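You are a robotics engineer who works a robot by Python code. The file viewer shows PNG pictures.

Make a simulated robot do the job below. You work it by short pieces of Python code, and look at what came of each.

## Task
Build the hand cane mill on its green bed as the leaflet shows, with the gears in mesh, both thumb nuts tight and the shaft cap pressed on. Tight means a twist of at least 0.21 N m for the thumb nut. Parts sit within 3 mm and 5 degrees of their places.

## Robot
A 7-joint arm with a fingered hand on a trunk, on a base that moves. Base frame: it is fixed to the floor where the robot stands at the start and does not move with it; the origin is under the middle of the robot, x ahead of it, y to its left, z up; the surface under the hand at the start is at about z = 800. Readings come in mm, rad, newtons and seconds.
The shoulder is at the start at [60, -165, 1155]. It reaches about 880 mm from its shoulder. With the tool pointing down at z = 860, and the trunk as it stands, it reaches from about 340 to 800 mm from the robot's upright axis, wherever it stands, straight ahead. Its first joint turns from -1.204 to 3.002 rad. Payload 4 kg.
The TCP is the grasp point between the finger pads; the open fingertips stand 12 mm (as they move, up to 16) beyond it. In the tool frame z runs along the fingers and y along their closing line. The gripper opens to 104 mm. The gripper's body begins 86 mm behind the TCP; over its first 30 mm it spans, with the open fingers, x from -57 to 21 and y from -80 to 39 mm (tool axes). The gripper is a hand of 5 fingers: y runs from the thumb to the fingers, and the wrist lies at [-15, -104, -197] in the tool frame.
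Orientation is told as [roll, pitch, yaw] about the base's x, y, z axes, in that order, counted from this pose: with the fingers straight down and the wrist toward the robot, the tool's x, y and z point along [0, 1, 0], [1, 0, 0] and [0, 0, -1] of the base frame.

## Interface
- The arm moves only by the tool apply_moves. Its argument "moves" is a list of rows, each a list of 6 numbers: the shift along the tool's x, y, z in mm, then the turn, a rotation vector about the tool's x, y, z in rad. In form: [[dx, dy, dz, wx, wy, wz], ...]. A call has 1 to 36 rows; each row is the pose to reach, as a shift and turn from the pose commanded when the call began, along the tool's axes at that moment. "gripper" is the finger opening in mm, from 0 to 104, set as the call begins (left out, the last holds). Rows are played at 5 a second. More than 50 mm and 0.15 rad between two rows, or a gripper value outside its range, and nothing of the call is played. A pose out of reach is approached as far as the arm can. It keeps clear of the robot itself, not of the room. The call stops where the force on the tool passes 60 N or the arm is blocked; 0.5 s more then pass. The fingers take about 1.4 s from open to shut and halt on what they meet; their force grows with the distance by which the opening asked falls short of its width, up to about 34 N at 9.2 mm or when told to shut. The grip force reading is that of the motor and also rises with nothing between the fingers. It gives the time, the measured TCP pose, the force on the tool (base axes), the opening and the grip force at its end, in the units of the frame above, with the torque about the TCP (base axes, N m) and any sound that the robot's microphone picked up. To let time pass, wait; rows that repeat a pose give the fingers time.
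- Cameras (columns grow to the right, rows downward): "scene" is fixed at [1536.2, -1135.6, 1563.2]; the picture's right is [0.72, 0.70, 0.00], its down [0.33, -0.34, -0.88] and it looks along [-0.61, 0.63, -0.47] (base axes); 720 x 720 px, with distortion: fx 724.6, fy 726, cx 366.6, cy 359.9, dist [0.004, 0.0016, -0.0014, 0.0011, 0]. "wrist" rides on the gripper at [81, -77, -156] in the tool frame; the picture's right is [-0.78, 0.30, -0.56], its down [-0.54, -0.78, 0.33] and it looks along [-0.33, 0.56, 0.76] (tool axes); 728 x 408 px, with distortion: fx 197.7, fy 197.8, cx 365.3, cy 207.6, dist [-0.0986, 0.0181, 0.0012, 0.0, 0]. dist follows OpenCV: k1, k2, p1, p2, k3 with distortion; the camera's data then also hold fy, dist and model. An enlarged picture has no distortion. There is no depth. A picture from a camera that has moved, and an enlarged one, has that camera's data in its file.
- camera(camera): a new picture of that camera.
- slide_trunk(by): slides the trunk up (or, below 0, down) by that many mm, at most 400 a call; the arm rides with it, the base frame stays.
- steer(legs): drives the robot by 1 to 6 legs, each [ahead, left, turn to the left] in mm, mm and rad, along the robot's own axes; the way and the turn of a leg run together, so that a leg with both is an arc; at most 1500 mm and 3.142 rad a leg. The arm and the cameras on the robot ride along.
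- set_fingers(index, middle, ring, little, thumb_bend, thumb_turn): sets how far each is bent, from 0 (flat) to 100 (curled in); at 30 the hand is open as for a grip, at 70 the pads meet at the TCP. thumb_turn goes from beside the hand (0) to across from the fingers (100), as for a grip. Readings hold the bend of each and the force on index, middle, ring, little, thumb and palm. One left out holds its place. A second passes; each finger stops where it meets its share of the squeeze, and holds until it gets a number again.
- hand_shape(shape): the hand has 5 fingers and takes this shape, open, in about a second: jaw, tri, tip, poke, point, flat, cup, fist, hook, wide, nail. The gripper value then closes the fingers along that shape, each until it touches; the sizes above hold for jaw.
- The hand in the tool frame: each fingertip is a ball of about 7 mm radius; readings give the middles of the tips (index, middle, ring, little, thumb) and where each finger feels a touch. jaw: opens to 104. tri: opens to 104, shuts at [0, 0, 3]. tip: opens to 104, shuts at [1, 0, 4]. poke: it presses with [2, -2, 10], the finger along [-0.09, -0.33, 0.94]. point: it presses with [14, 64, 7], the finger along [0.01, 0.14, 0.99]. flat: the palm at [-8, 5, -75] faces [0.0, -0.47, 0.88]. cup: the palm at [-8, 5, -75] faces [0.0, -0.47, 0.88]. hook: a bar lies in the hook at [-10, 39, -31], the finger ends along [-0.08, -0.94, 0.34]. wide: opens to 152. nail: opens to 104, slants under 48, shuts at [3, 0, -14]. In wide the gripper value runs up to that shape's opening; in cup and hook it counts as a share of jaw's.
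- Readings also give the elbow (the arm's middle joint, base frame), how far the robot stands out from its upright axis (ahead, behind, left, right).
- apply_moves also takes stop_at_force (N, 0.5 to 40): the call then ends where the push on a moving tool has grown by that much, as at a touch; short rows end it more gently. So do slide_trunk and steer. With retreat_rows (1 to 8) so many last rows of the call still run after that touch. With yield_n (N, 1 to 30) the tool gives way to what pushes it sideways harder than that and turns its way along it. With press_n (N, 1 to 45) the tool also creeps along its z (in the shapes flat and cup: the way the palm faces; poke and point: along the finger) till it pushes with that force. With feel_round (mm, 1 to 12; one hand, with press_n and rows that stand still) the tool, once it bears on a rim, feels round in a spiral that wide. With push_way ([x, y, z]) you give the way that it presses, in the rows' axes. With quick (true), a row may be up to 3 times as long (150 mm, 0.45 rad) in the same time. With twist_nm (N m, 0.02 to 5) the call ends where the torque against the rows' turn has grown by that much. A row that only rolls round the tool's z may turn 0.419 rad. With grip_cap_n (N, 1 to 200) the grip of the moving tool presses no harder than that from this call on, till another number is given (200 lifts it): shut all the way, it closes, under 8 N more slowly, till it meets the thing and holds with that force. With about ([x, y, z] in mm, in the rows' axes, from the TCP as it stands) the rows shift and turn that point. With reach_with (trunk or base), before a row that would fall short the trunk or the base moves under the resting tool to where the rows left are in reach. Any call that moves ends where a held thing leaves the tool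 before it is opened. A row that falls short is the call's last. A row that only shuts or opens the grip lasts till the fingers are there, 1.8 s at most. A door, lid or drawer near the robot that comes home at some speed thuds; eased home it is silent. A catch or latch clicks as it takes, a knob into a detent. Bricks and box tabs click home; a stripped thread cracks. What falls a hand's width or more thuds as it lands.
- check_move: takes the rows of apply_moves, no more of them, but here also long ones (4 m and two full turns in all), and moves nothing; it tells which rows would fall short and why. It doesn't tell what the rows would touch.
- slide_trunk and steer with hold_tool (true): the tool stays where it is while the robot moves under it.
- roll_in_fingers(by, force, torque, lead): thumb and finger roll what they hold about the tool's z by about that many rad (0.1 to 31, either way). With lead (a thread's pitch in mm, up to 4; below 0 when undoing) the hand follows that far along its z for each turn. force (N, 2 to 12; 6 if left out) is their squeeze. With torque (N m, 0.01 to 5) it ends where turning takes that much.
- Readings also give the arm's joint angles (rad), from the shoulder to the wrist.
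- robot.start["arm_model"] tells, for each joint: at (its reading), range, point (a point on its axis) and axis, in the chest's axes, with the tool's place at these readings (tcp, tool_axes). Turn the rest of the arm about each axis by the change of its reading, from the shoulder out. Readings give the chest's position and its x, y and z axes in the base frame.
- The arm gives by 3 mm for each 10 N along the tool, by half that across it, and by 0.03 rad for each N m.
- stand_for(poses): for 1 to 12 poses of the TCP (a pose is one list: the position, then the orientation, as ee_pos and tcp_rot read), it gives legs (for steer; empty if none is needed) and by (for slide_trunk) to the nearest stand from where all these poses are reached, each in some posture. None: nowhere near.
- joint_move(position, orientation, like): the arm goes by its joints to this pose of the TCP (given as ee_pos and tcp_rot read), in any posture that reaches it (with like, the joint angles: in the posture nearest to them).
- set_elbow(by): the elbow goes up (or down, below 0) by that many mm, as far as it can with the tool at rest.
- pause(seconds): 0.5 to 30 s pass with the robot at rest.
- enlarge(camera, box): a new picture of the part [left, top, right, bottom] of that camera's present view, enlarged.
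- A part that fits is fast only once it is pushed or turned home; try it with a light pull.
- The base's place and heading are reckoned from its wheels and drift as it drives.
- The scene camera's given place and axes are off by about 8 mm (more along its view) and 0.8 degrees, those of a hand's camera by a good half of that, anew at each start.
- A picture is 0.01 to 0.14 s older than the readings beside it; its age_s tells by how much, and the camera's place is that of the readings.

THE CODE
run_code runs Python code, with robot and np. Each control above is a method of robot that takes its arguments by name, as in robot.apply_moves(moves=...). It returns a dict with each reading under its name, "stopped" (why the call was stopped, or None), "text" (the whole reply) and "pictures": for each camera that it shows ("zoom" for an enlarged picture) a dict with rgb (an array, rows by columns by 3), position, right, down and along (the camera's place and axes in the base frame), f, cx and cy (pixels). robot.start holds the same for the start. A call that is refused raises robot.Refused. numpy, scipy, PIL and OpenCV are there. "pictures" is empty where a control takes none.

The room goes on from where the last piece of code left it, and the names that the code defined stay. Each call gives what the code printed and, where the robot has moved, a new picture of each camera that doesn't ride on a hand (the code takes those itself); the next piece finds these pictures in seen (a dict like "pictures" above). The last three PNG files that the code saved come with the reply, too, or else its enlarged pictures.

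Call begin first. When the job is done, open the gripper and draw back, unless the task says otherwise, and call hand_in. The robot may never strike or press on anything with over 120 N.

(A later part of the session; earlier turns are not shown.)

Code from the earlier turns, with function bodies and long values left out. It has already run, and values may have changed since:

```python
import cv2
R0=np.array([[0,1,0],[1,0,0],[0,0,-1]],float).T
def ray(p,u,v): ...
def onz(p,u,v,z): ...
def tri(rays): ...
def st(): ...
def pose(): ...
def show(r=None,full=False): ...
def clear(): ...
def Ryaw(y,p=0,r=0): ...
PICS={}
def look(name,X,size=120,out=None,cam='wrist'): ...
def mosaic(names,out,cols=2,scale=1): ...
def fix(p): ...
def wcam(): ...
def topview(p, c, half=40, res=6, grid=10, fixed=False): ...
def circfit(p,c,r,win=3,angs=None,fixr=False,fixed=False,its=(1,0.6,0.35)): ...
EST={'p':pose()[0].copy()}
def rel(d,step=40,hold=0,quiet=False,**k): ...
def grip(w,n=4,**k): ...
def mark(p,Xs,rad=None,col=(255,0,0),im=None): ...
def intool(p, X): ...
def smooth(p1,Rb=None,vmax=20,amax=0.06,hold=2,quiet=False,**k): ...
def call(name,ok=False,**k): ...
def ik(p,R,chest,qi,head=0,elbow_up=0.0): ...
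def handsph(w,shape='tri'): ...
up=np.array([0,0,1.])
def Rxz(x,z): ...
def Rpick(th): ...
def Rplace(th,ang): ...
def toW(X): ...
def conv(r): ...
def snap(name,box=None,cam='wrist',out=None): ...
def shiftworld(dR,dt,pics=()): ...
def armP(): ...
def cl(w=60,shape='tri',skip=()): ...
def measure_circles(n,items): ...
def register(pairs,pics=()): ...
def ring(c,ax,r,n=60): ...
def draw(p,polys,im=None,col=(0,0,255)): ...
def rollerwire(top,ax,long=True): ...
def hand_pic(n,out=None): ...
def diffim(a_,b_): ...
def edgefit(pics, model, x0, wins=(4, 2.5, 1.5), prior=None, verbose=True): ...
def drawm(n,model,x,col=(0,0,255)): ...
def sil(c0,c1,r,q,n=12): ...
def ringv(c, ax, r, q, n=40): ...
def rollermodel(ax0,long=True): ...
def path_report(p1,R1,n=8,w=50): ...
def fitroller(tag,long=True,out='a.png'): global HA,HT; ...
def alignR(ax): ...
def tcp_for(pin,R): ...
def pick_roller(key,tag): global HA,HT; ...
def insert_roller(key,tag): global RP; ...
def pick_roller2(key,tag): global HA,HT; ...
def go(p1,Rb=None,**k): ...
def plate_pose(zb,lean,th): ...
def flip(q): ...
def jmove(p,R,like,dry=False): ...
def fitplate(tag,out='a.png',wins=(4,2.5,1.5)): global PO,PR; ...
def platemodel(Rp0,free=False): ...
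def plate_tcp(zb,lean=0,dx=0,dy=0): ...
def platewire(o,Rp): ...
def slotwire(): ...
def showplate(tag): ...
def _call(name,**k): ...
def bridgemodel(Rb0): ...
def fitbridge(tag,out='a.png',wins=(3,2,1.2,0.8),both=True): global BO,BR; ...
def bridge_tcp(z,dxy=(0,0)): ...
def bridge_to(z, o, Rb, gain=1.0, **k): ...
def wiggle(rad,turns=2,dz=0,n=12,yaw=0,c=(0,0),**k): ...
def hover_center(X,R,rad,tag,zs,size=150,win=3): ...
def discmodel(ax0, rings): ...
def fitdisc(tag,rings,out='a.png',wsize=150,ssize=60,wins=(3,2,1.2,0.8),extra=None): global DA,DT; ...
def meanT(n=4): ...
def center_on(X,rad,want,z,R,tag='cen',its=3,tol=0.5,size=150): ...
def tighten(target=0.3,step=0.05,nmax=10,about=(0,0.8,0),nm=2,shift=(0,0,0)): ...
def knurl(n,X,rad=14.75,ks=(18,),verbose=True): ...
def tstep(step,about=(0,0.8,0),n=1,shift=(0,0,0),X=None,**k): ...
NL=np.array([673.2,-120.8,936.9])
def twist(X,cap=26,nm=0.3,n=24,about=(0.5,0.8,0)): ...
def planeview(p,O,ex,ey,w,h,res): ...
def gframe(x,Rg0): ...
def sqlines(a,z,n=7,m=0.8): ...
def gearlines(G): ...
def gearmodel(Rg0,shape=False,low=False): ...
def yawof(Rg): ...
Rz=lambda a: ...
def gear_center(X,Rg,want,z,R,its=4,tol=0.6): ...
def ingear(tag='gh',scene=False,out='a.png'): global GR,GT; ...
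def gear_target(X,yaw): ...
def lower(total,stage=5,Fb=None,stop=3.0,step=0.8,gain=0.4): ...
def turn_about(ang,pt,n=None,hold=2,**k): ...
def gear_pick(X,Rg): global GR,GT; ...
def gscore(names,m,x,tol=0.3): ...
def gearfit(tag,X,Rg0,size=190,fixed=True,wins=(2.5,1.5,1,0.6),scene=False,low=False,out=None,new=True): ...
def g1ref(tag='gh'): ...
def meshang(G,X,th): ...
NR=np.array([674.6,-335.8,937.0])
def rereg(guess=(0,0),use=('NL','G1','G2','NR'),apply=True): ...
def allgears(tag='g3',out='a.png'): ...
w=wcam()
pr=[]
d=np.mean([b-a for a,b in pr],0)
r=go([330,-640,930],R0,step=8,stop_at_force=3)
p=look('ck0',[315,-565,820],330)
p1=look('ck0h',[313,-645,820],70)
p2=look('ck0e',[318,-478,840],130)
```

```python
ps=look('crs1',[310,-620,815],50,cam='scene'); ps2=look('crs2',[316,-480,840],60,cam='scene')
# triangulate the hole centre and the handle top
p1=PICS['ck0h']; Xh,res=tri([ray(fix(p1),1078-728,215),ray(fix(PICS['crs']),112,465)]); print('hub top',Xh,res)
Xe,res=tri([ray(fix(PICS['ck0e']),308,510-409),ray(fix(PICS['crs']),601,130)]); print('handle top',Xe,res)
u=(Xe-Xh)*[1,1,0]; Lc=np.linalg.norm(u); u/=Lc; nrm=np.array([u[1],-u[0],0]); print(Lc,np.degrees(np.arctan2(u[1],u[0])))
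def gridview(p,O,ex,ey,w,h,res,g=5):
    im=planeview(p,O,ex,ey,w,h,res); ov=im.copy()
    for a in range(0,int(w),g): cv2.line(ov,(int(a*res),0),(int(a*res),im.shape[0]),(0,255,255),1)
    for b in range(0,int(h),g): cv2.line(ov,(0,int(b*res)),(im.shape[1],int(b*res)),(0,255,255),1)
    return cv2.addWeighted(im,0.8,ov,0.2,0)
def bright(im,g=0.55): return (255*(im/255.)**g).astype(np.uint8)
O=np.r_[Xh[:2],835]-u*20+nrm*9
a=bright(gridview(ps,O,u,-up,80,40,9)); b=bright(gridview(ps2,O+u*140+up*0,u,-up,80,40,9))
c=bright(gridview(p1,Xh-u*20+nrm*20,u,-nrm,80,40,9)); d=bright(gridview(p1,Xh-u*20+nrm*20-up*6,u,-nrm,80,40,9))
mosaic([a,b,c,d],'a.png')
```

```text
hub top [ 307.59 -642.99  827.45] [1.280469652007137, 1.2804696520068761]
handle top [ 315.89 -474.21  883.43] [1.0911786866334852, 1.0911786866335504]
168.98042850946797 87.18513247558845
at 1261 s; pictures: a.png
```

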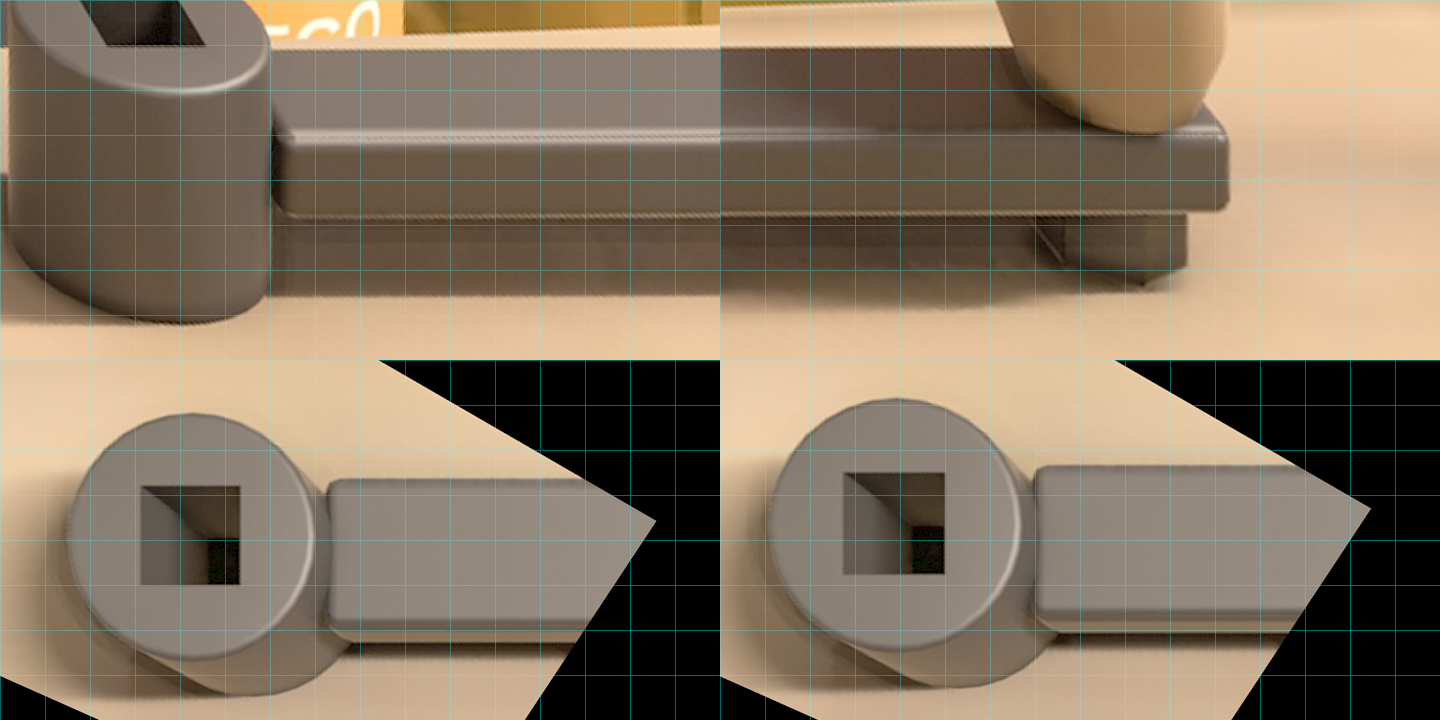

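```python
CKP=dict(w=16.,d1=8.,d2=17.,L=169.,hh=56.,rt=10.,rH=13.,rh=13.8,H=25.6)
def crankmodel(Rg0,shape=False,parts=('arm','hub','handle'),hide=None):
    def m(x,q):
        C=dict(CKP)
        if shape: C.update(w=x[6],d1=x[7],d2=x[8],L=x[9],hh=x[10],rt=x[11],rH=x[12],rh=x[13],H=x[14])
        Rg=gframe(x,Rg0); cam=Rg.T@(q['position']-x[:3]); M=[]
        s=np.linspace(22,148,22); near=np.sign(cam[1])
        if 'arm' in parts:
            for sg in (1,-1):
                M.append((np.c_[s,np.full(22,sg*(C['w']/2-0.3)),np.full(22,-C['d1']-0.3)],np.full(22,sg!=near or abs(cam[1])<C['w']/2)))
                M.append((np.c_[s,np.full(22,sg*(C['w']/2-0.3)),np.full(22,-C['d2']+0.3)],np.full(22,sg==near and abs(cam[1])>C['w']/2)))
        if 'hub' in parts:
            for P in sqlines(11.2,0): M.append((P,np.ones(len(P),bool)))
            P=ring([0,0,-0.3],up,C['rh']-0.3,40); v=cam[:2]/np.linalg.norm(cam[:2]); M.append((P,P[:,:2]@v<-2))
            P=ring([0,0,-C['H']+0.3],up,C['rh']-0.3,40); M.append((P,(P[:,:2]@v>3)&((P[:,0]<8)|(abs(P[:,1])>10))))
            e=np.array([-v[1],v[0],0]); zz=np.linspace(-3,-C['H']+3,6)
            for sg in (1,-1): P=sg*e*C['rh']+np.outer(zz,up); M.append((P,np.full(6,P[0,0]<5)))
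        if 'handle' in parts:
            c=np.array([C['L'],0,C['hh']]); v=cam[:2]-c[:2]; D=np.linalg.norm(v); v/=D
            P=ring(c,up,C['rt'],36); M.append((P,np.ones(36,bool)))
            a=np.arccos(min(C['rH']/D,0.99)); zz=np.linspace(4,C['hh']-12,10)
            for sg in (1,-1):
                e=Rz(sg*a)@np.r_[v,0]; M.append((np.array([C['L'],0,0])+e*C['rH']+np.outer(zz,up),np.ones(10,bool)))
        out=[(P@Rg.T+x[:3],vis) for P,vis in M]
        if hide: out=[(P,vis&~hide(P,q)) for P,vis in out]
        return out
    return m
Rk0=Rz(np.radians(87.2)); m=crankmodel(Rk0,True)
x0=np.r_[308.5,-642,827.3,0,0,0,16,8,17,169,56,10,13,13.8,25.6]
names=['ck0','ck0h','ck0e']
x=edgefit(names,m,x0,wins=(3,2,1.5,1,0.7),prior=[3,3,0.02,0.03,0.03,10]+[1]*9)
mosaic([drawm(n,m,x) for n in names],'a.png')
names=['crs','crs1','crs2']
xs=edgefit(names,m,x,wins=(3,2,1.5,1,0.7),prior=[3,3,0.02,0.03,0.03,10]+[1]*9)
mosaic([drawm(n,m,xs) for n in names],'b.png',cols=3,scale=0.67)
```

```text
fit [ 308.2  -641.87  827.3     0.      0.      0.07   17.85    8.58   17.93  168.94   55.47    9.9    12.34   14.     26.78] n 312 inl 0.96
fit [ 306.61 -644.1   827.3    -0.     -0.      0.42   17.83    8.44   17.71  169.58   54.94    9.92   12.4    13.94   26.49] n 345 inl 0.98
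at 1261 s; pictures: a.png, b.png
```

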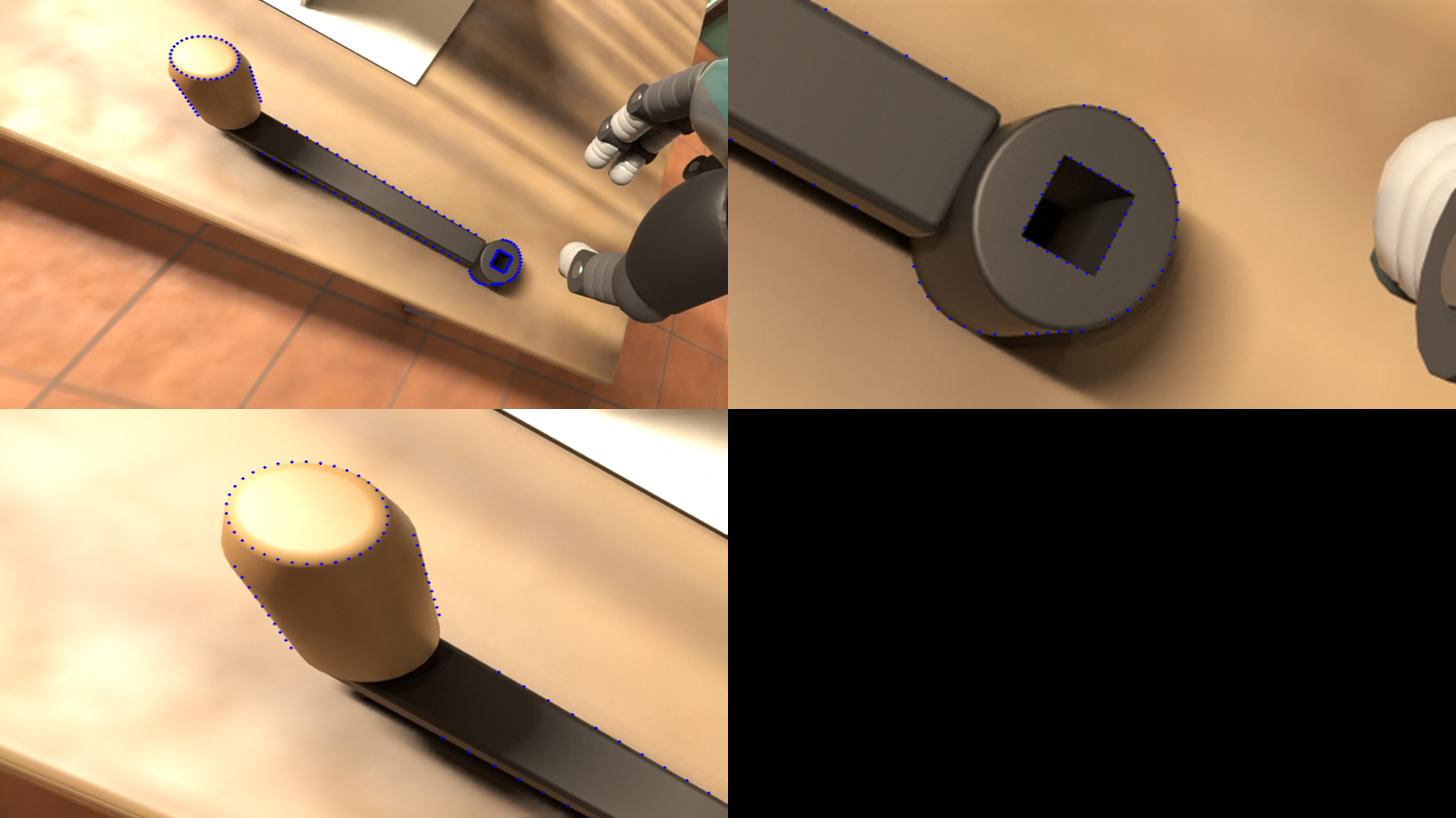

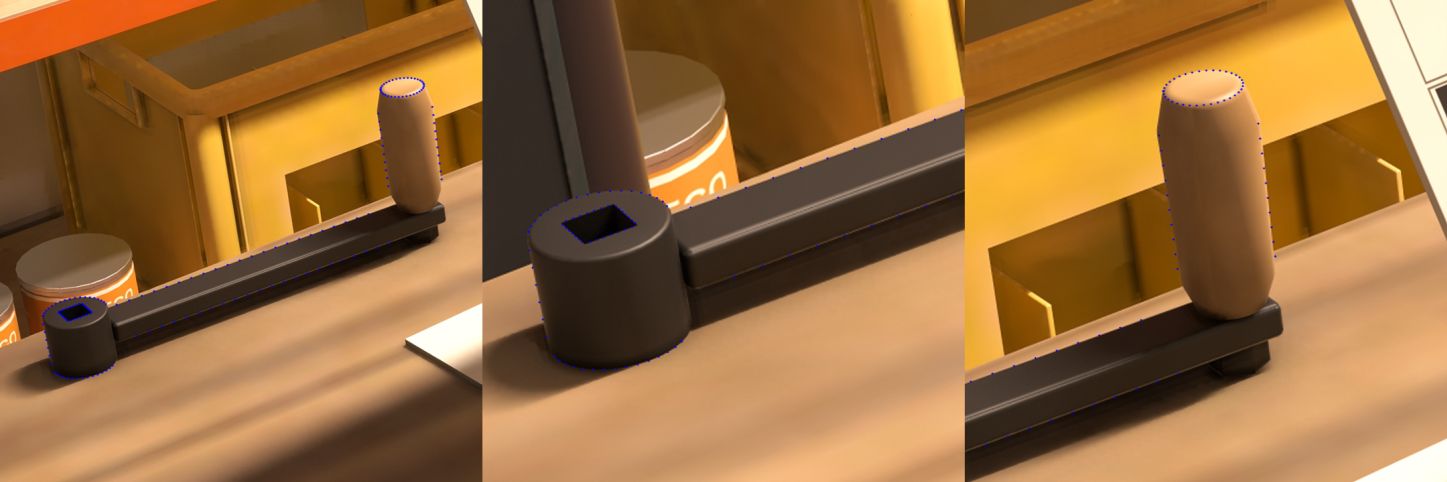

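```python
CKP.update(w=17.85,d1=8.5,d2=17.8,L=169.2,hh=55.2,rt=9.9,rH=12.4,rh=14.,H=26.5)
CK=np.array([308.2,-641.9,827.3]); Rk=Rz(np.radians(87.25))
Rq=Ryaw(np.radians(87.25-90))
gp=CK+Rk@np.array([75,0,0])
grip(40,2)
r=go([gp[0],gp[1],870],Rq,step=8,stop_at_force=3); assert not r['stopped']
def handhide(P,q):
    # true where the line of sight passes through the hand model
    pp,RR=q['tcp']; C,r=handsph(max(q['state']['width'],20),'tri'); C=C[:-4]@RR.T+pp; r=r[:-4]
    o=q['position']; d=P-o; Ld=np.linalg.norm(d,axis=1); d=d/Ld[:,None]; t=d@(C-o).T
    dist=np.sqrt(np.maximum(np.sum((C-o)**2,1)[None]-t**2,0))
    return np.any((dist<r[None]+0.5)&(t<Ld[:,None])&(t>20),axis=1)
def crankfit(tag,X,Rg0,fixed=True,scene=False,out='a.png',wins=(3,2,1.5,1,0.7)):
    c=X+Rg0@np.array([110,0,0]); look(tag,c,340); names=[tag]
    if scene: look(tag+'s',X+Rg0@np.array([85,0,10]),130,cam='scene'); names.append(tag+'s')
    m=crankmodel(Rg0,hide=handhide); x=edgefit(names,m,np.r_[X,0,0,0],wins=wins,prior=[3,3,0.05,0.03,0.03,5] if fixed else [3,3,3,3,3,5])
    mosaic([drawm(n,m,x) for n in names],out,cols=len(names)); return x[:3],gframe(x,Rg0)
CK,Rk=crankfit('ck1',CK,Rk); print(CK,np.degrees(yawof(Rk)),intool(PICS['ck1'],CK+Rk@np.array([75,0,-13.2])))
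```

```text
t 1261.8 pos [ 329.41 -642.57  930.  ] rpy [0.0, 0.001, -0.006] F [0.4, -0.8, 0.2] T [0.03, 0.05, -0.03] w 39.2 gf 0.0 ff [0.0, 0.0, 0.1, 0.0, 0.0, 0.1] stopped None
  tips [[7.4, 26.7, 2.9], [-9.6, 26.9, 3.6], [-25.1, -6.5, -55.9], [-36.2, -8.7, -61.5], [0.1, -27.6, 3.6]]
t 1266.2 pos [ 312.69 -568.93  868.7 ] rpy [-0.001, 0.001, -0.039] F [0.5, 0.9, 0.3] T [-0.01, -0.02, 0.0] w 39.2 gf 0.0 ff [0.0, 0.1, 0.1, 0.1, 0.0, 0.0] stopped None
  err 2.5 0.0087 fore 224 elbow [34.0, -830.0, 1167.0] q [1.592, 0.853, -1.913, 1.868, -2.328, 1.033, -1.768] chest 1170.5999999999995
fit [ 308.11 -641.91  827.27    0.      1.77   -0.71] n 98 inl 0.95
[ 308.11 -641.91  827.27] 86.8437603032672 [ 1.58  0.93 56.47]
at 1266 s; pictures: scene, a.png
```

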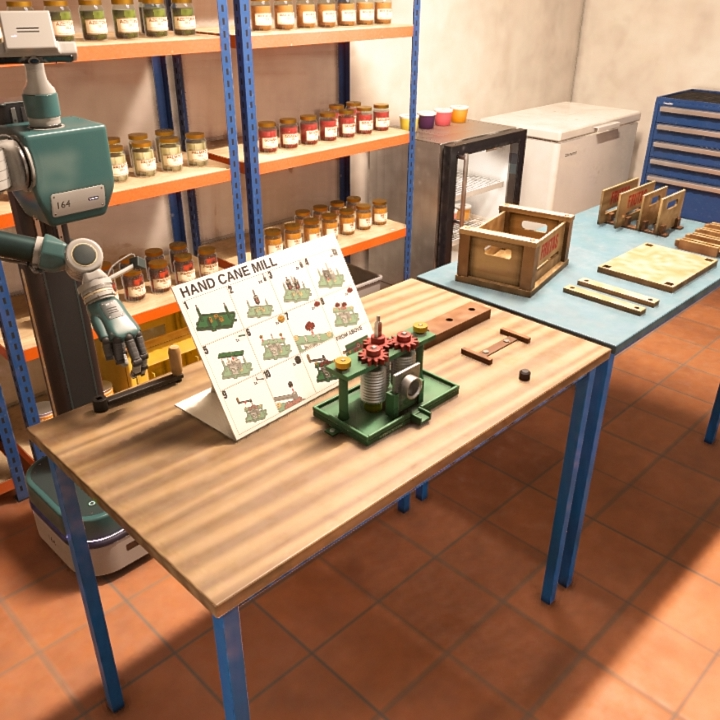

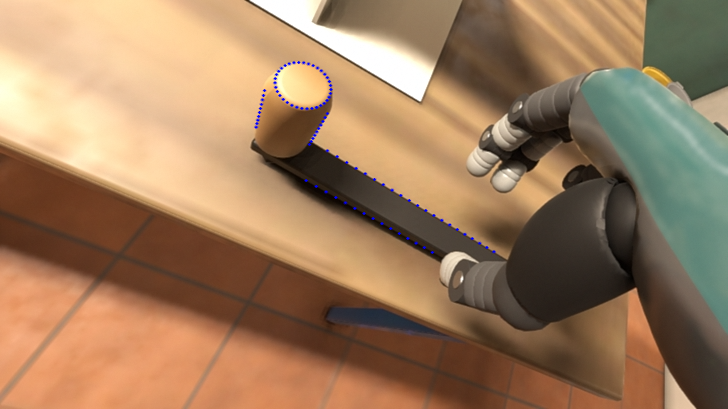

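```python
r=go([gp[0],gp[1],830],Rq,step=6,stop_at_force=3,quiet=True); assert not r['stopped']
r=go([gp[0],gp[1],816.5],Rq,step=2,stop_at_force=3); assert not r['stopped']
CK,Rk=crankfit('ck1',np.array([308.2,-641.9,827.3]),Rz(np.radians(87.25))); t=intool(PICS['ck1'],CK+Rk@np.array([75,0,-13.2])); print(CK,np.degrees(yawof(Rk)),t)
look('b',[312,-567,820],50,cam='scene',out='b.png');
```

```text
t 1270.3 pos [ 311.75 -566.85  816.3 ] rpy [0.001, 0.0, -0.048] F [-0.2, 0.3, 0.3] T [0.03, -0.03, 0.01] w 39.2 gf 0.0 ff [0.0, 0.1, 0.0, 0.0, 0.1, 0.0] stopped None
  err 0.25 0.0011 fore 229 elbow [43.0, -822.0, 1142.0] q [1.482, 0.815, -1.929, 1.805, -2.445, 0.981, -1.693] chest 1170.5999999999995
fit [ 309.22 -641.92  824.65    0.03    0.01   -0.39] n 94 inl 0.89
[ 309.22 -641.92  824.65] 87.02706447473136 [0.33 1.89 5.44]
at 1270 s; pictures: scene, a.png, b.png
```

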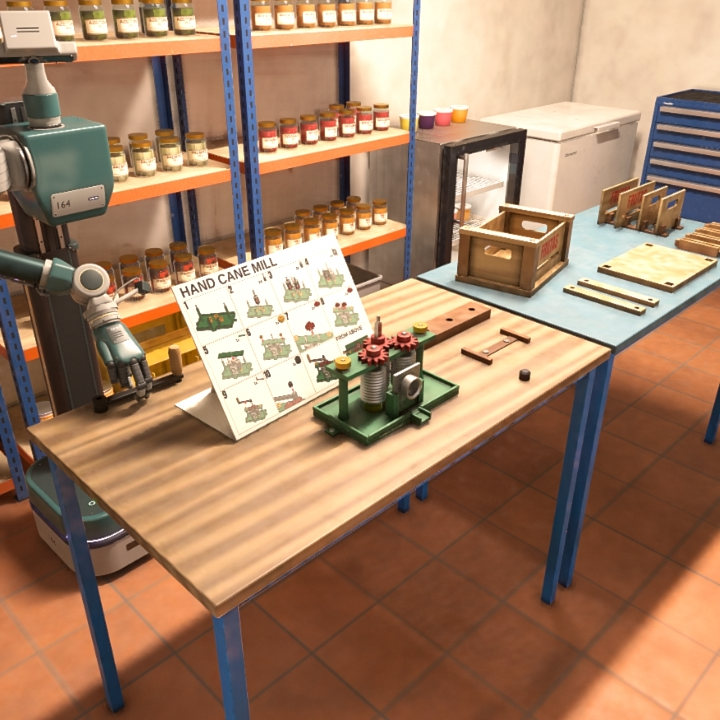

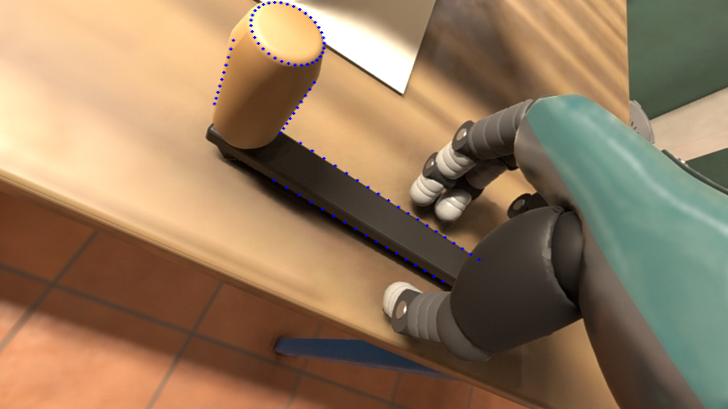

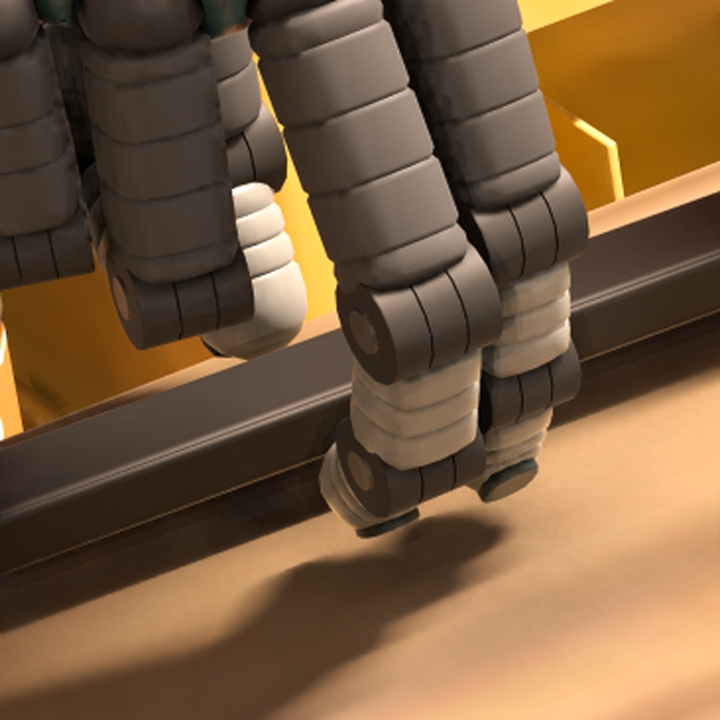

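```python
r=rel([0.7,0,-9],step=0.5,stop_at_force=1.8); zt=pose()[0][2]; print(zt,meanT(1),st()['finger forces'],st()['fingertips'],st().get('touch'))
CK,Rk=crankfit('ck1',CK,Rk); t=intool(PICS['ck1'],CK+Rk@np.array([75,0,-13.2])); print(CK,np.degrees(yawof(Rk)),t)
```

```text
t 1274.3 pos [ 311.86 -567.05  811.9 ] rpy [0.001, 0.0, -0.048] F [0.1, 1.4, 0.5] T [0.0, 0.04, -0.03] w 39.7 gf 0.0 ff [0.1, 0.1, 0.1, 0.0, 0.0, 0.0] stopped stopped in row 17: the force on the tool changed by as much as was asked; the commanded pose now lies on the row's line, as far along as the tool got
811.9 (array([ 0.01, -0.04,  0.02]), array([0.1 , 0.21, 0.13])) [1.0, 0.0, 0.0, 0.1, 0.0, 0.0] [[7.9, 26.6, 4.0], [-9.6, 26.9, 3.6], [-25.1, -6.5, -55.9], [-36.2, -8.7, -61.5], [0.1, -27.6, 3.6]] [[13.6, 28.5, 11.3], None, None, None, None]
fit [ 310.09 -641.62  824.62    0.66    0.02    0.29] n 88 inl 0.95
[ 310.09 -641.62  824.62] 87.19250203980269 [1.96 1.94 1.  ]
at 1275 s; pictures: scene, a.png
```

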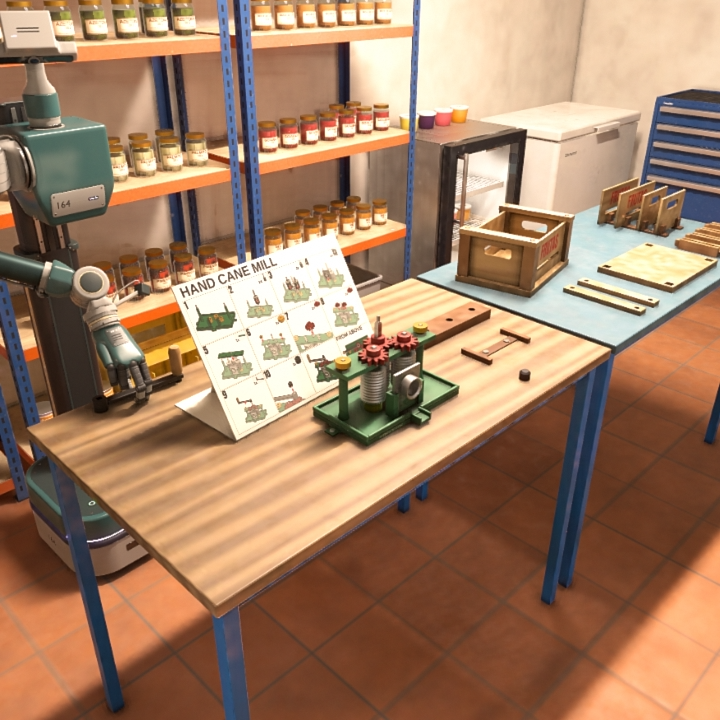

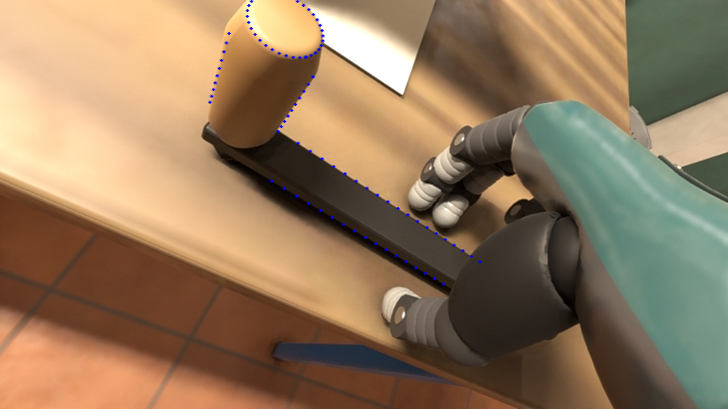

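```python
EST['p']=pose()[0].copy()
rel([0.3,0,4.0],step=1,hold=2)
Tb,Fb0=meanT(4); print(Tb,Fb0)
grip(0,9,grip_cap_n=20); print(st()['touch'])
pp,RR=pose(); KT=RR.T@(np.array([308.6,-641.9,827.2])-pp); KR=RR.T@Rz(np.radians(87.2))
rel([0,0,14],step=2,hold=2)
T,F=meanT(8); print(T-Tb,F-Fb0,'COM y offset',(T-Tb)[0]/(F-Fb0)[2]*1000); print(st()['fingertips'],st()['finger forces'],st()['width'])
look('b',[312,-567,835],125,cam='scene',out='b.png'); snap('a',out='a.png');
```

```text
t 1276.2 pos [ 311.18 -568.16  817.9 ] rpy [0.001, 0.0, -0.048] F [0.2, -0.1, 0.4] T [0.01, -0.01, 0.03] w 39.6 gf 0.0 ff [0.1, 0.0, 0.1, 0.0, 0.0, 0.0] stopped None
[ 0.01 -0.01  0.01] [0.11 0.11 0.02]
t 1281.5 pos [ 311.07 -567.96  817.8 ] rpy [0.003, 0.0, -0.048] F [-0.7, -1.6, -0.2] T [-0.02, -0.03, -0.01] w 12.5 gf 20.8 ff [9.7, 8.6, 0.1, 0.0, 18.6, 0.0] stopped None
  tips [[8.1, 13.0, 4.4], [-9.4, 13.5, 3.2], [-24.8, -4.0, -66.6], [-36.1, -5.5, -70.8], [0.0, -14.0, 3.0]]
[[8.9, 8.2, 3.6], [-8.7, 7.8, 2.9], None, None, [0.0, -9.9, 3.4]]
t 1283.3 pos [ 313.17 -567.93  830.  ] rpy [-0.001, 0.0, -0.048] F [0.0, 0.1, -2.4] T [-0.08, -0.01, 0.02] w 12.0 gf 19.9 ff [8.6, 9.3, 0.0, 0.0, 17.6, 0.1] stopped None
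[-0.05  0.01 -0.01] [-0.17  0.05 -2.54] COM y offset 19.685039370078737
[[6.3, 13.3, 4.2], [-8.7, 13.1, 2.5], [-24.8, -4.0, -66.6], [-36.1, -5.5, -70.8], [0.0, -14.0, 3.0]] [8.7, 8.8, 0.1, 0.1, 17.8, 0.1] 12.0
at 1287 s; pictures: scene, b.png, a.png
```

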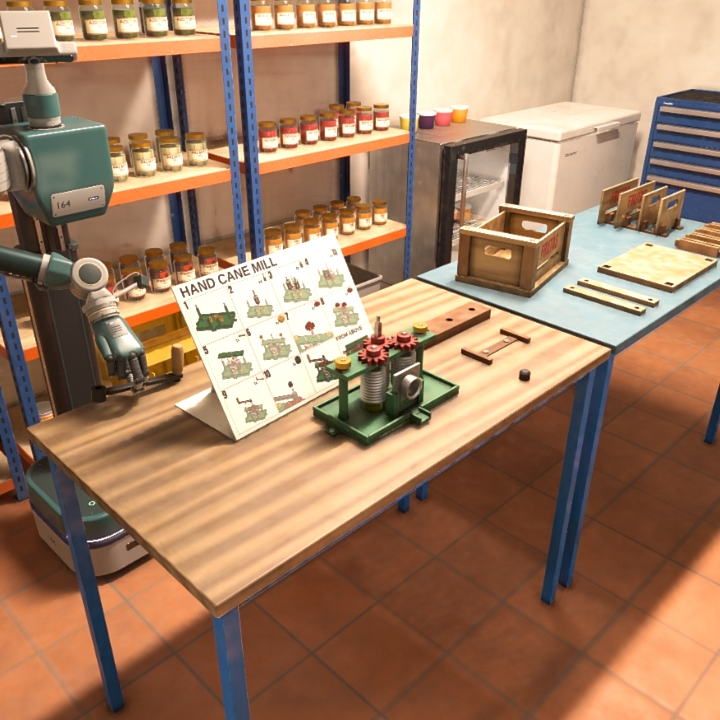

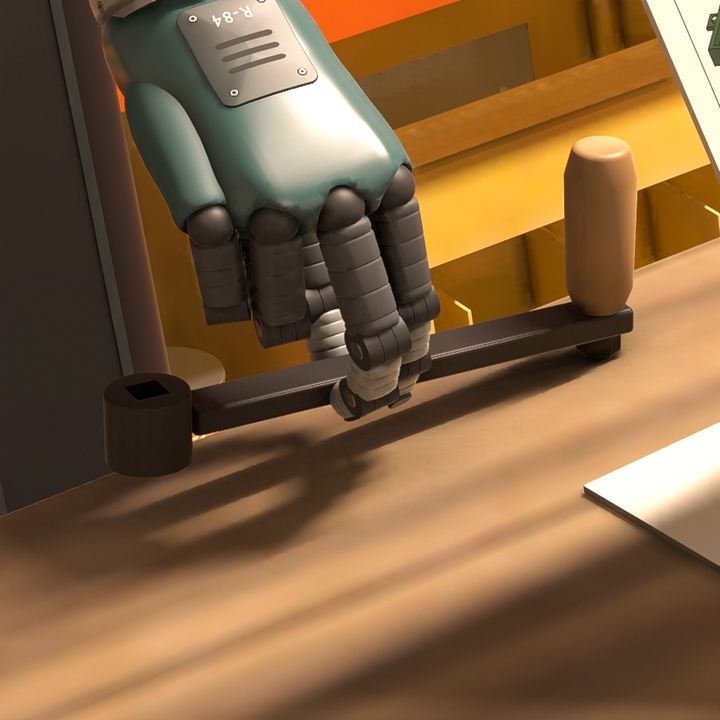

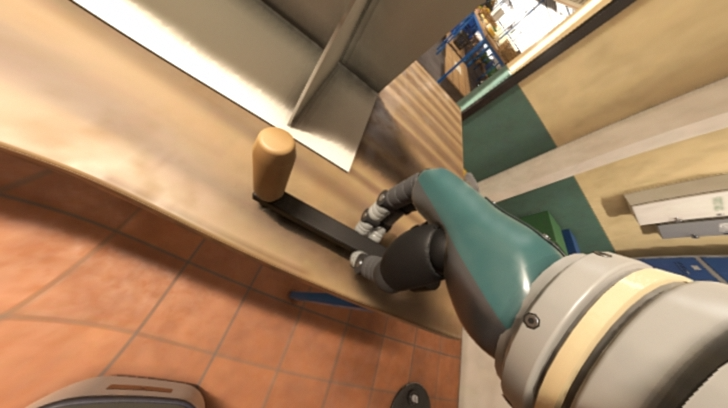

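```python
rel([0,0,-9],step=2,hold=1,quiet=True)
r=rel([0,0,-6],step=0.6,stop_at_force=3)
grip(40,5); EST['p']=pose()[0].copy()
CK,Rk=crankfit('ck1',np.array([309,-641.9,825.5]),Rz(np.radians(87.2))); print(CK,np.degrees(yawof(Rk)))
def crank_grip(s,z=816.3,cap=22):
    global KT,KR,CK,Rk
    pp,RR=pose(); t=intool(PICS['ck1'],CK+Rk@np.array([s,0,-13.2])); d=RR@np.array([t[0],t[1]-1.0,0]); d[2]=z-pp[2]
    r=go(pp+d,Ryaw(yawof(Rk)-np.pi/2),step=3,stop_at_force=3); assert not r['stopped']
    dz=z-pose()[0][2]
    if abs(dz)>0.7: rel([0,0,dz*0.7],hold=2)
    Tb,Fb0=meanT(4)
    grip(0,9,grip_cap_n=cap); print(st()['touch'])
    pp,RR=pose(); KT=RR.T@(np.r_[CK[:2]-[0.7,0],827.2]-pp); KR=RR.T@Rz(yawof(Rk))
    rel([0,0,14],step=2,hold=2)
    T,F=meanT(10); print(T.round(3).tolist(),F,'COM y offset',T[0]/F[2]*1000,'x',-T[1]/F[2]*1000); print(st()['fingertips'],st()['finger forces'],st()['width'])
    look('b',[312,-560,835],125,cam='scene',out='b.png')
crank_grip(108)
```

```text
t 1291.4 pos [ 312.66 -567.13  817.5 ] rpy [0.001, 0.0, -0.048] F [-0.8, -0.7, -0.6] T [0.02, -0.02, 0.02] w 11.5 gf 19.8 ff [10.4, 8.0, 0.0, 0.0, 18.8, 0.0] stopped stopped in row 10: the force on the tool changed by as much as was asked; the commanded pose now lies on the row's line, as far along as the tool got
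t 1293.6 pos [ 312.76 -567.23  817.7 ] rpy [0.001, 0.0, -0.048] F [0.2, 0.3, 0.3] T [-0.02, -0.02, -0.01] w 40.4 gf 0.0 ff [0.0, 0.0, 0.0, 0.0, 0.0, 0.0] stopped None
  tips [[8.8, 26.7, 3.8], [-8.7, 26.7, 4.3], [-24.8, -6.3, -54.6], [-35.6, -8.3, -62.4], [0.9, -28.3, 2.7]]
fit [ 311.51 -641.85  825.52    0.05   -0.01    4.39] n 95 inl 0.92
[ 311.51 -641.85  825.52] 89.7152455621585
t 1296.6 pos [ 311.71 -533.75  815.  ] rpy [-0.001, 0.0, -0.013] F [-0.1, 0.4, -0.4] T [-0.01, 0.01, -0.01] w 40.4 gf 0.1 ff [0.1, 0.1, 0.0, 0.0, 0.0, 0.0] stopped None
  err 1.45 0.0086 fore 224 elbow [56.0, -801.0, 1138.0] q [1.463, 0.744, -1.909, 1.792, -2.454, 1.009, -1.681] chest 1171.0999999999995
t 1297.3 pos [ 312.01 -533.74  815.5 ] rpy [-0.001, 0.0, -0.013] F [-0.4, 0.4, 0.0] T [-0.02, -0.03, -0.02] w 40.4 gf 0.0 ff [0.0, 0.0, 0.0, 0.0, 0.1, 0.0] stopped None
t 1302.5 pos [ 312.11 -533.94  815.3 ] rpy [-0.002, -0.001, -0.014] F [1.0, -1.1, 0.3] T [0.0, -0.04, -0.04] w 12.0 gf 22.7 ff [11.3, 9.0, 0.0, 0.0, 20.0, 0.1] stopped None
  tips [[9.5, 10.7, 3.3], [-10.3, 12.2, 4.0], [-24.4, -3.9, -66.0], [-36.6, -5.3, -70.5], [-0.5, -14.4, 2.6]]
[[9.9, 7.6, 4.2], [-10.9, 8.5, 3.7], None, None, [0.3, -11.1, 2.6]]
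t 1304.5 pos [ 311.49 -532.45  831.1 ] rpy [-0.001, 0.0, -0.013] F [0.6, 0.3, -2.8] T [0.01, -0.01, -0.02] w 11.9 gf 22.3 ff [11.8, 9.0, 0.1, 0.1, 20.9, 0.0] stopped None
[-0.013, 0.001, -0.004] [ 0.03 -0.03 -3.34] COM y offset 3.8898862956313587 x 0.2992220227408739
[[9.1, 11.6, 4.6], [-10.3, 12.2, 4.0], [-24.4, -3.9, -66.0], [-36.6, -5.3, -70.5], [-0.6, -15.5, 1.9]] [10.9, 9.9, 0.0, 0.2, 20.8, 0.1] 11.9
at 1310 s; pictures: scene, a.png, b.png
```

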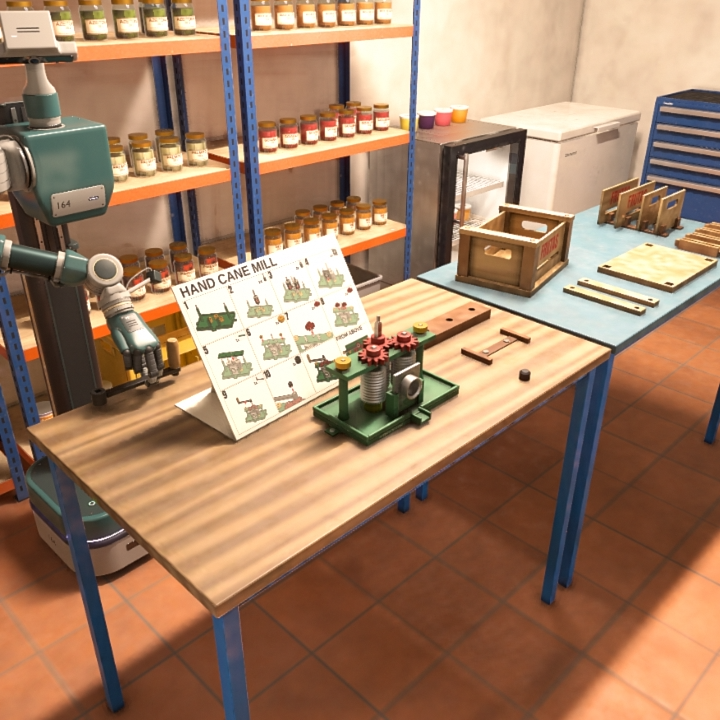

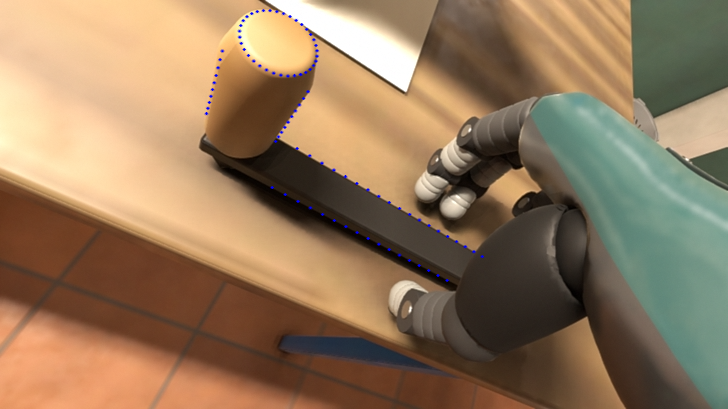

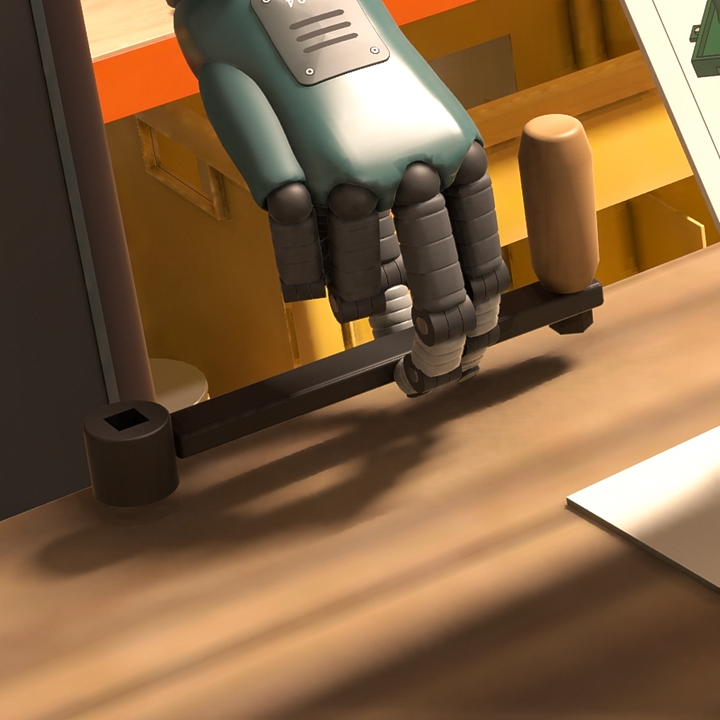

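```python
def incrank(tag='kh',scene=True,out='a.png',wins=(4,3,2,1.5,1,0.7),hub=False,sprior=1.0):
    global KT,KR
    pp,RR=pose(); X=pp+RR@KT; Rg0=RR@KR
    look(tag,pp+RR@np.array([35,0,-15]),340); names=[tag]
    if scene:
        look(tag+'s',X+Rg0@np.array([85,0,10]),150,cam='scene'); names.append(tag+'s')
        if hub: look(tag+'h',X-[0,0,15],50,cam='scene'); names.append(tag+'h')
    m0=crankmodel(Rg0,hide=handhide); g=Rg0@np.array([108,0,-13.])
    def m(x,q):
        # rotate about the grip point; x[6:9] = offset of the wrist view against the scene view
        Rg=gframe(x,Rg0); o=x[:3]+g-Rg@np.array([108,0,-13.])+(x[6:9] if q['cam']=='wrist' else 0)
        return m0(np.r_[o,x[3:6]],q)
    x=edgefit(names,m,np.r_[X,0,0,0,0,0,0],wins=wins,prior=[2,2,2,3,3,5]+[0.2*sprior]*3)
    Rg=gframe(x,Rg0); o=x[:3]+g-Rg@np.array([108,0,-13.])
    mosaic([drawm(n,m,x) for n in names],out,cols=2)
    KT=RR.T@(o-pp); KR=RR.T@Rg
    print('hub top',o,'axis',Rg[:,2].round(3).tolist(),'yaw',round(np.degrees(yawof(Rg)),1),'| tool',KT,KR[:,2].round(3).tolist(),KR[:,0].round(3).tolist())
    return o,Rg
incrank(); call('pause',seconds=4); incrank(); show()
```

```text
fit [ 305.85 -644.    841.49    2.16    2.38    0.75    4.23    2.03   -0.99] n 223 inl 0.94
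hub top [ 306.97 -643.66  844.03] axis [0.023, 0.023, 0.999] yaw 90.2 | tool [-111.08   -3.03  -13.02] [0.022, 0.022, -1.0] [1.0, -0.017, 0.022]
fit [ 306.36 -643.3   843.72    0.07   -0.14   -0.11    4.87    1.66   -0.89] n 220 inl 0.93
hub top [ 306.25 -643.33  843.57] axis [0.023, 0.021, 0.999] yaw 90.2 | tool [-110.75   -3.75  -12.56] [0.021, 0.023, -1.0] [1.0, -0.016, 0.02]
t 1313.6 pos [ 311.49 -532.65  830.9 ] rpy [-0.001, 0.0, -0.013] F [0.1, 0.3, -3.5] T [-0.03, 0.04, 0.01] w 11.9 gf 22.2 ff [11.0, 9.9, 0.1, 0.1, 20.8, 0.1] stopped None
at 1314 s; pictures: scene, a.png
```

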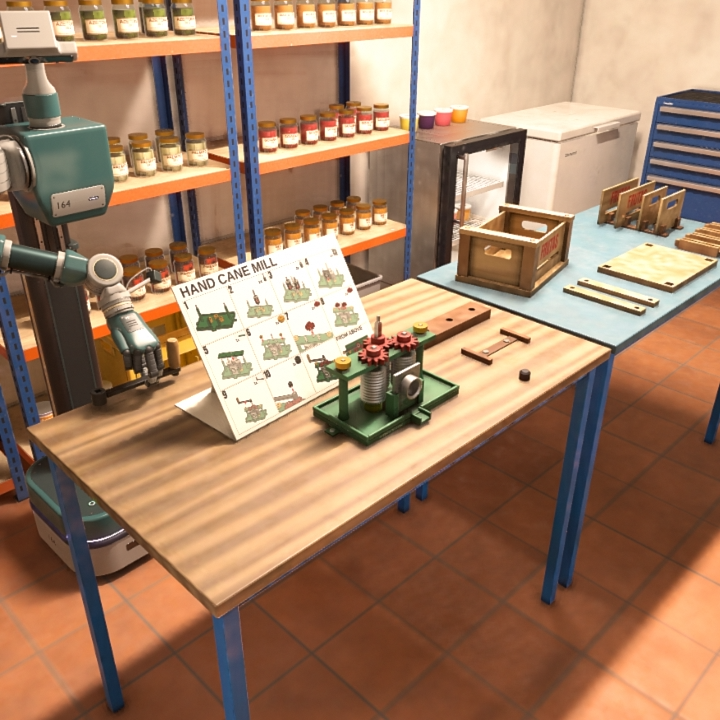

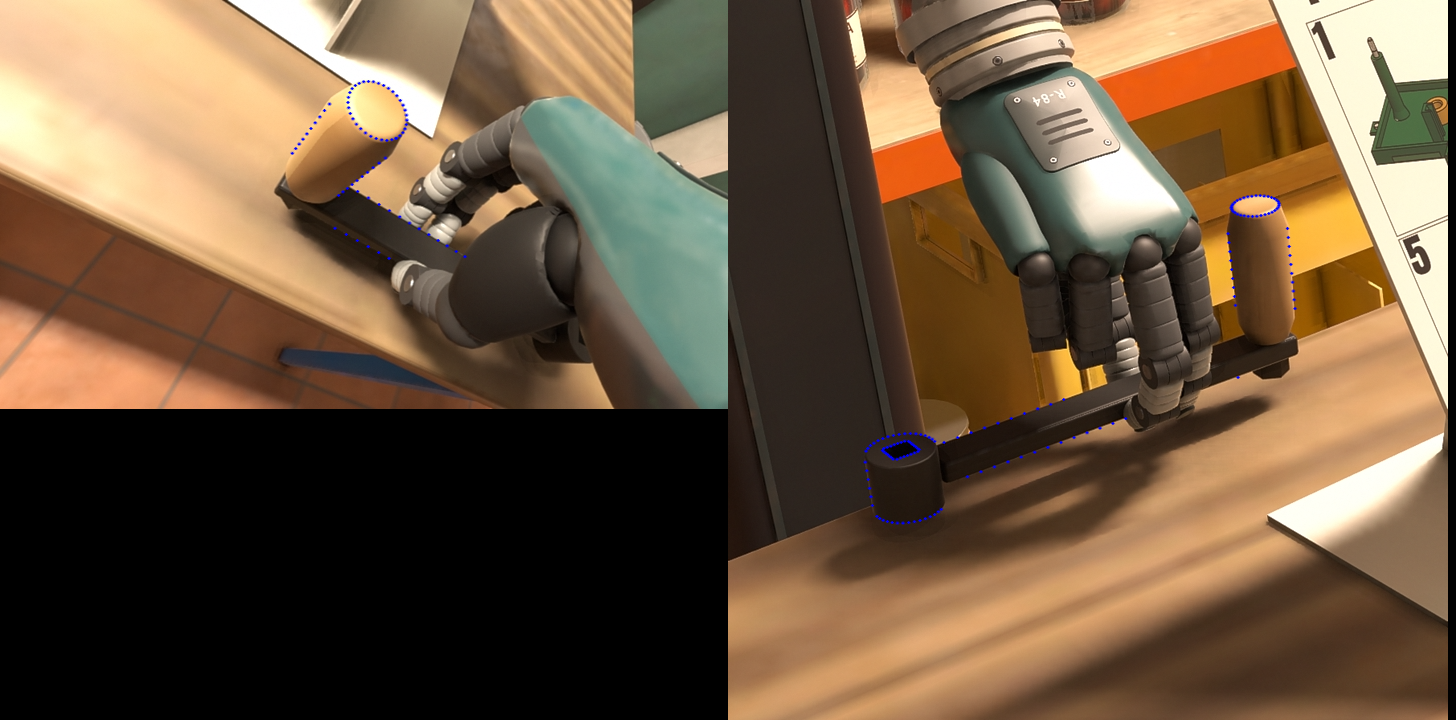

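```python
Pf=np.array([659,-339,957.])
for b in ((120,-150),(150,-220),(180,-280),(120,-260)):
  for cz in (1290,1350,1400):
    out=[]
    for q3 in (-1.4,-1.9):
        q,e,PP=ik(Pf,Ryaw(-np.pi),(b[0],b[1],cz),[1.4,0.4,q3,1.2,-1.4,1.6,0.7],0.0); out.append((q.round(2).tolist(),float(round(e,1)),int(PP[3][2])))
    print(b,cz,out)
print(st()['trunk travel left (down, up)'])
```

```text
(120, -150) 1290 [([1.33, 0.49, -1.55, 0.97, -1.38, 1.95, 0.52], 0.0, 1217), ([1.44, 0.48, -1.8, 0.97, -1.2, 1.84, 0.49], 0.0, 1247)]
(120, -150) 1350 [([1.25, 0.43, -1.57, 0.84, -1.43, 1.86, 0.44], 0.0, 1249), ([1.34, 0.41, -1.82, 0.84, -1.24, 1.77, 0.41], 0.0, 1274)]
(120, -150) 1400 [([1.18, 0.34, -1.59, 0.67, -1.47, 1.8, 0.34], 0.0, 1275), ([1.25, 0.33, -1.82, 0.67, -1.27, 1.73, 0.32], 0.0, 1293)]
(150, -220) 1290 [([1.31, 0.45, -1.54, 1.15, -1.32, 1.89, 0.74], 0.0, 1211), ([1.44, 0.44, -1.78, 1.15, -1.15, 1.78, 0.7], 0.0, 1246)]
(150, -220) 1350 [([1.23, 0.4, -1.57, 1.04, -1.39, 1.82, 0.66], 0.0, 1243), ([1.34, 0.39, -1.81, 1.04, -1.2, 1.71, 0.63], 0.0, 1273)]
(150, -220) 1400 [([1.16, 0.34, -1.59, 0.9, -1.43, 1.76, 0.57], 0.0, 1269), ([1.26, 0.33, -1.82, 0.9, -1.24, 1.66, 0.55], 0.0, 1295)]
(180, -280) 1290 [([1.3, 0.39, -1.54, 1.26, -1.28, 1.84, 0.91], 0.0, 1205), ([1.43, 0.38, -1.77, 1.26, -1.12, 1.71, 0.86], 0.0, 1243)]
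(180, -280) 1350 [([1.21, 0.35, -1.57, 1.16, -1.36, 1.77, 0.83], 0.0, 1236), ([1.34, 0.34, -1.8, 1.16, -1.18, 1.65, 0.79], 0.0, 1270)]
(180, -280) 1400 [([1.14, 0.3, -1.59, 1.04, -1.41, 1.71, 0.75], 0.0, 1263), ([1.25, 0.28, -1.82, 1.04, -1.22, 1.61, 0.72], 0.0, 1292)]
(120, -260) 1290 [([1.32, 0.28, -1.53, 0.91, -1.35, 1.92, 0.68], 0.0, 1210), ([1.42, 0.27, -1.76, 0.91, -1.16, 1.82, 0.65], 0.0, 1238)]
(120, -260) 1350 [([1.24, 0.21, -1.55, 0.77, -1.41, 1.85, 0.58], 0.0, 1242), ([1.32, 0.21, -1.78, 0.77, -1.21, 1.77, 0.56], 0.0, 1264)]
(120, -260) 1400 [([1.17, 0.13, -1.57, 0.58, -1.46, 1.79, 0.47], 0.0, 1268), ([1.23, 0.12, -1.79, 0.58, -1.25, 1.73, 0.45], 0.0, 1284)]
[-666.0, 244.0]
at 1314 s; pictures: none, as the robot has not moved
```

```python
smooth([305,-550,940],None,vmax=10,quiet=True); print(st()['finger forces'],st()['width'])
r=call('slide_trunk',by=185,stop_at_force=10); show(); EST['p']=pose()[0].copy(); print(clear(),st()['chest position'])
incrank(); print(cl(20,'tri'))
```

```text
[10.9, 9.9, 0.1, 0.0, 20.6, 0.0] 11.9
t 1329.9 pos [ 306.08 -550.44 1124.1 ] rpy [-0.001, 0.0, -0.013] F [0.3, -0.3, -3.8] T [0.0, -0.05, 0.04] w 10.9 gf 22.0 ff [10.7, 9.0, 0.1, 0.1, 19.8, 0.0] stopped None
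{'elbow': [32.0, -833.0, 1377.0], 'wrist': [202.0, -564.0, 1321.0], 'fore': 347, 'upper': 594, 'q': [1.691, 0.857, -1.822, 1.939, -2.19, 1.154, -1.847], 'chestz': np.float64(1356.6999999999996)} [-267.78821169819014, -430.0153892555685, 1356.6999999999996]
fit [ 298.81 -659.66 1136.46   -0.62   -0.49    0.94    5.29    1.44   -0.2 ] n 233 inl 0.93
hub top [ 299.73 -659.73 1135.91] axis [0.017, 0.016, 1.0] yaw 90.7 | tool [-109.38   -4.88  -11.7 ] [0.016, 0.017, -1.0] [1.0, -0.025, 0.015]
{'leaf': (110, 'hand'), 'table': (310, 'hand'), 'bridge': (411, 'hand')}
at 1330 s; pictures: scene, a.png
```

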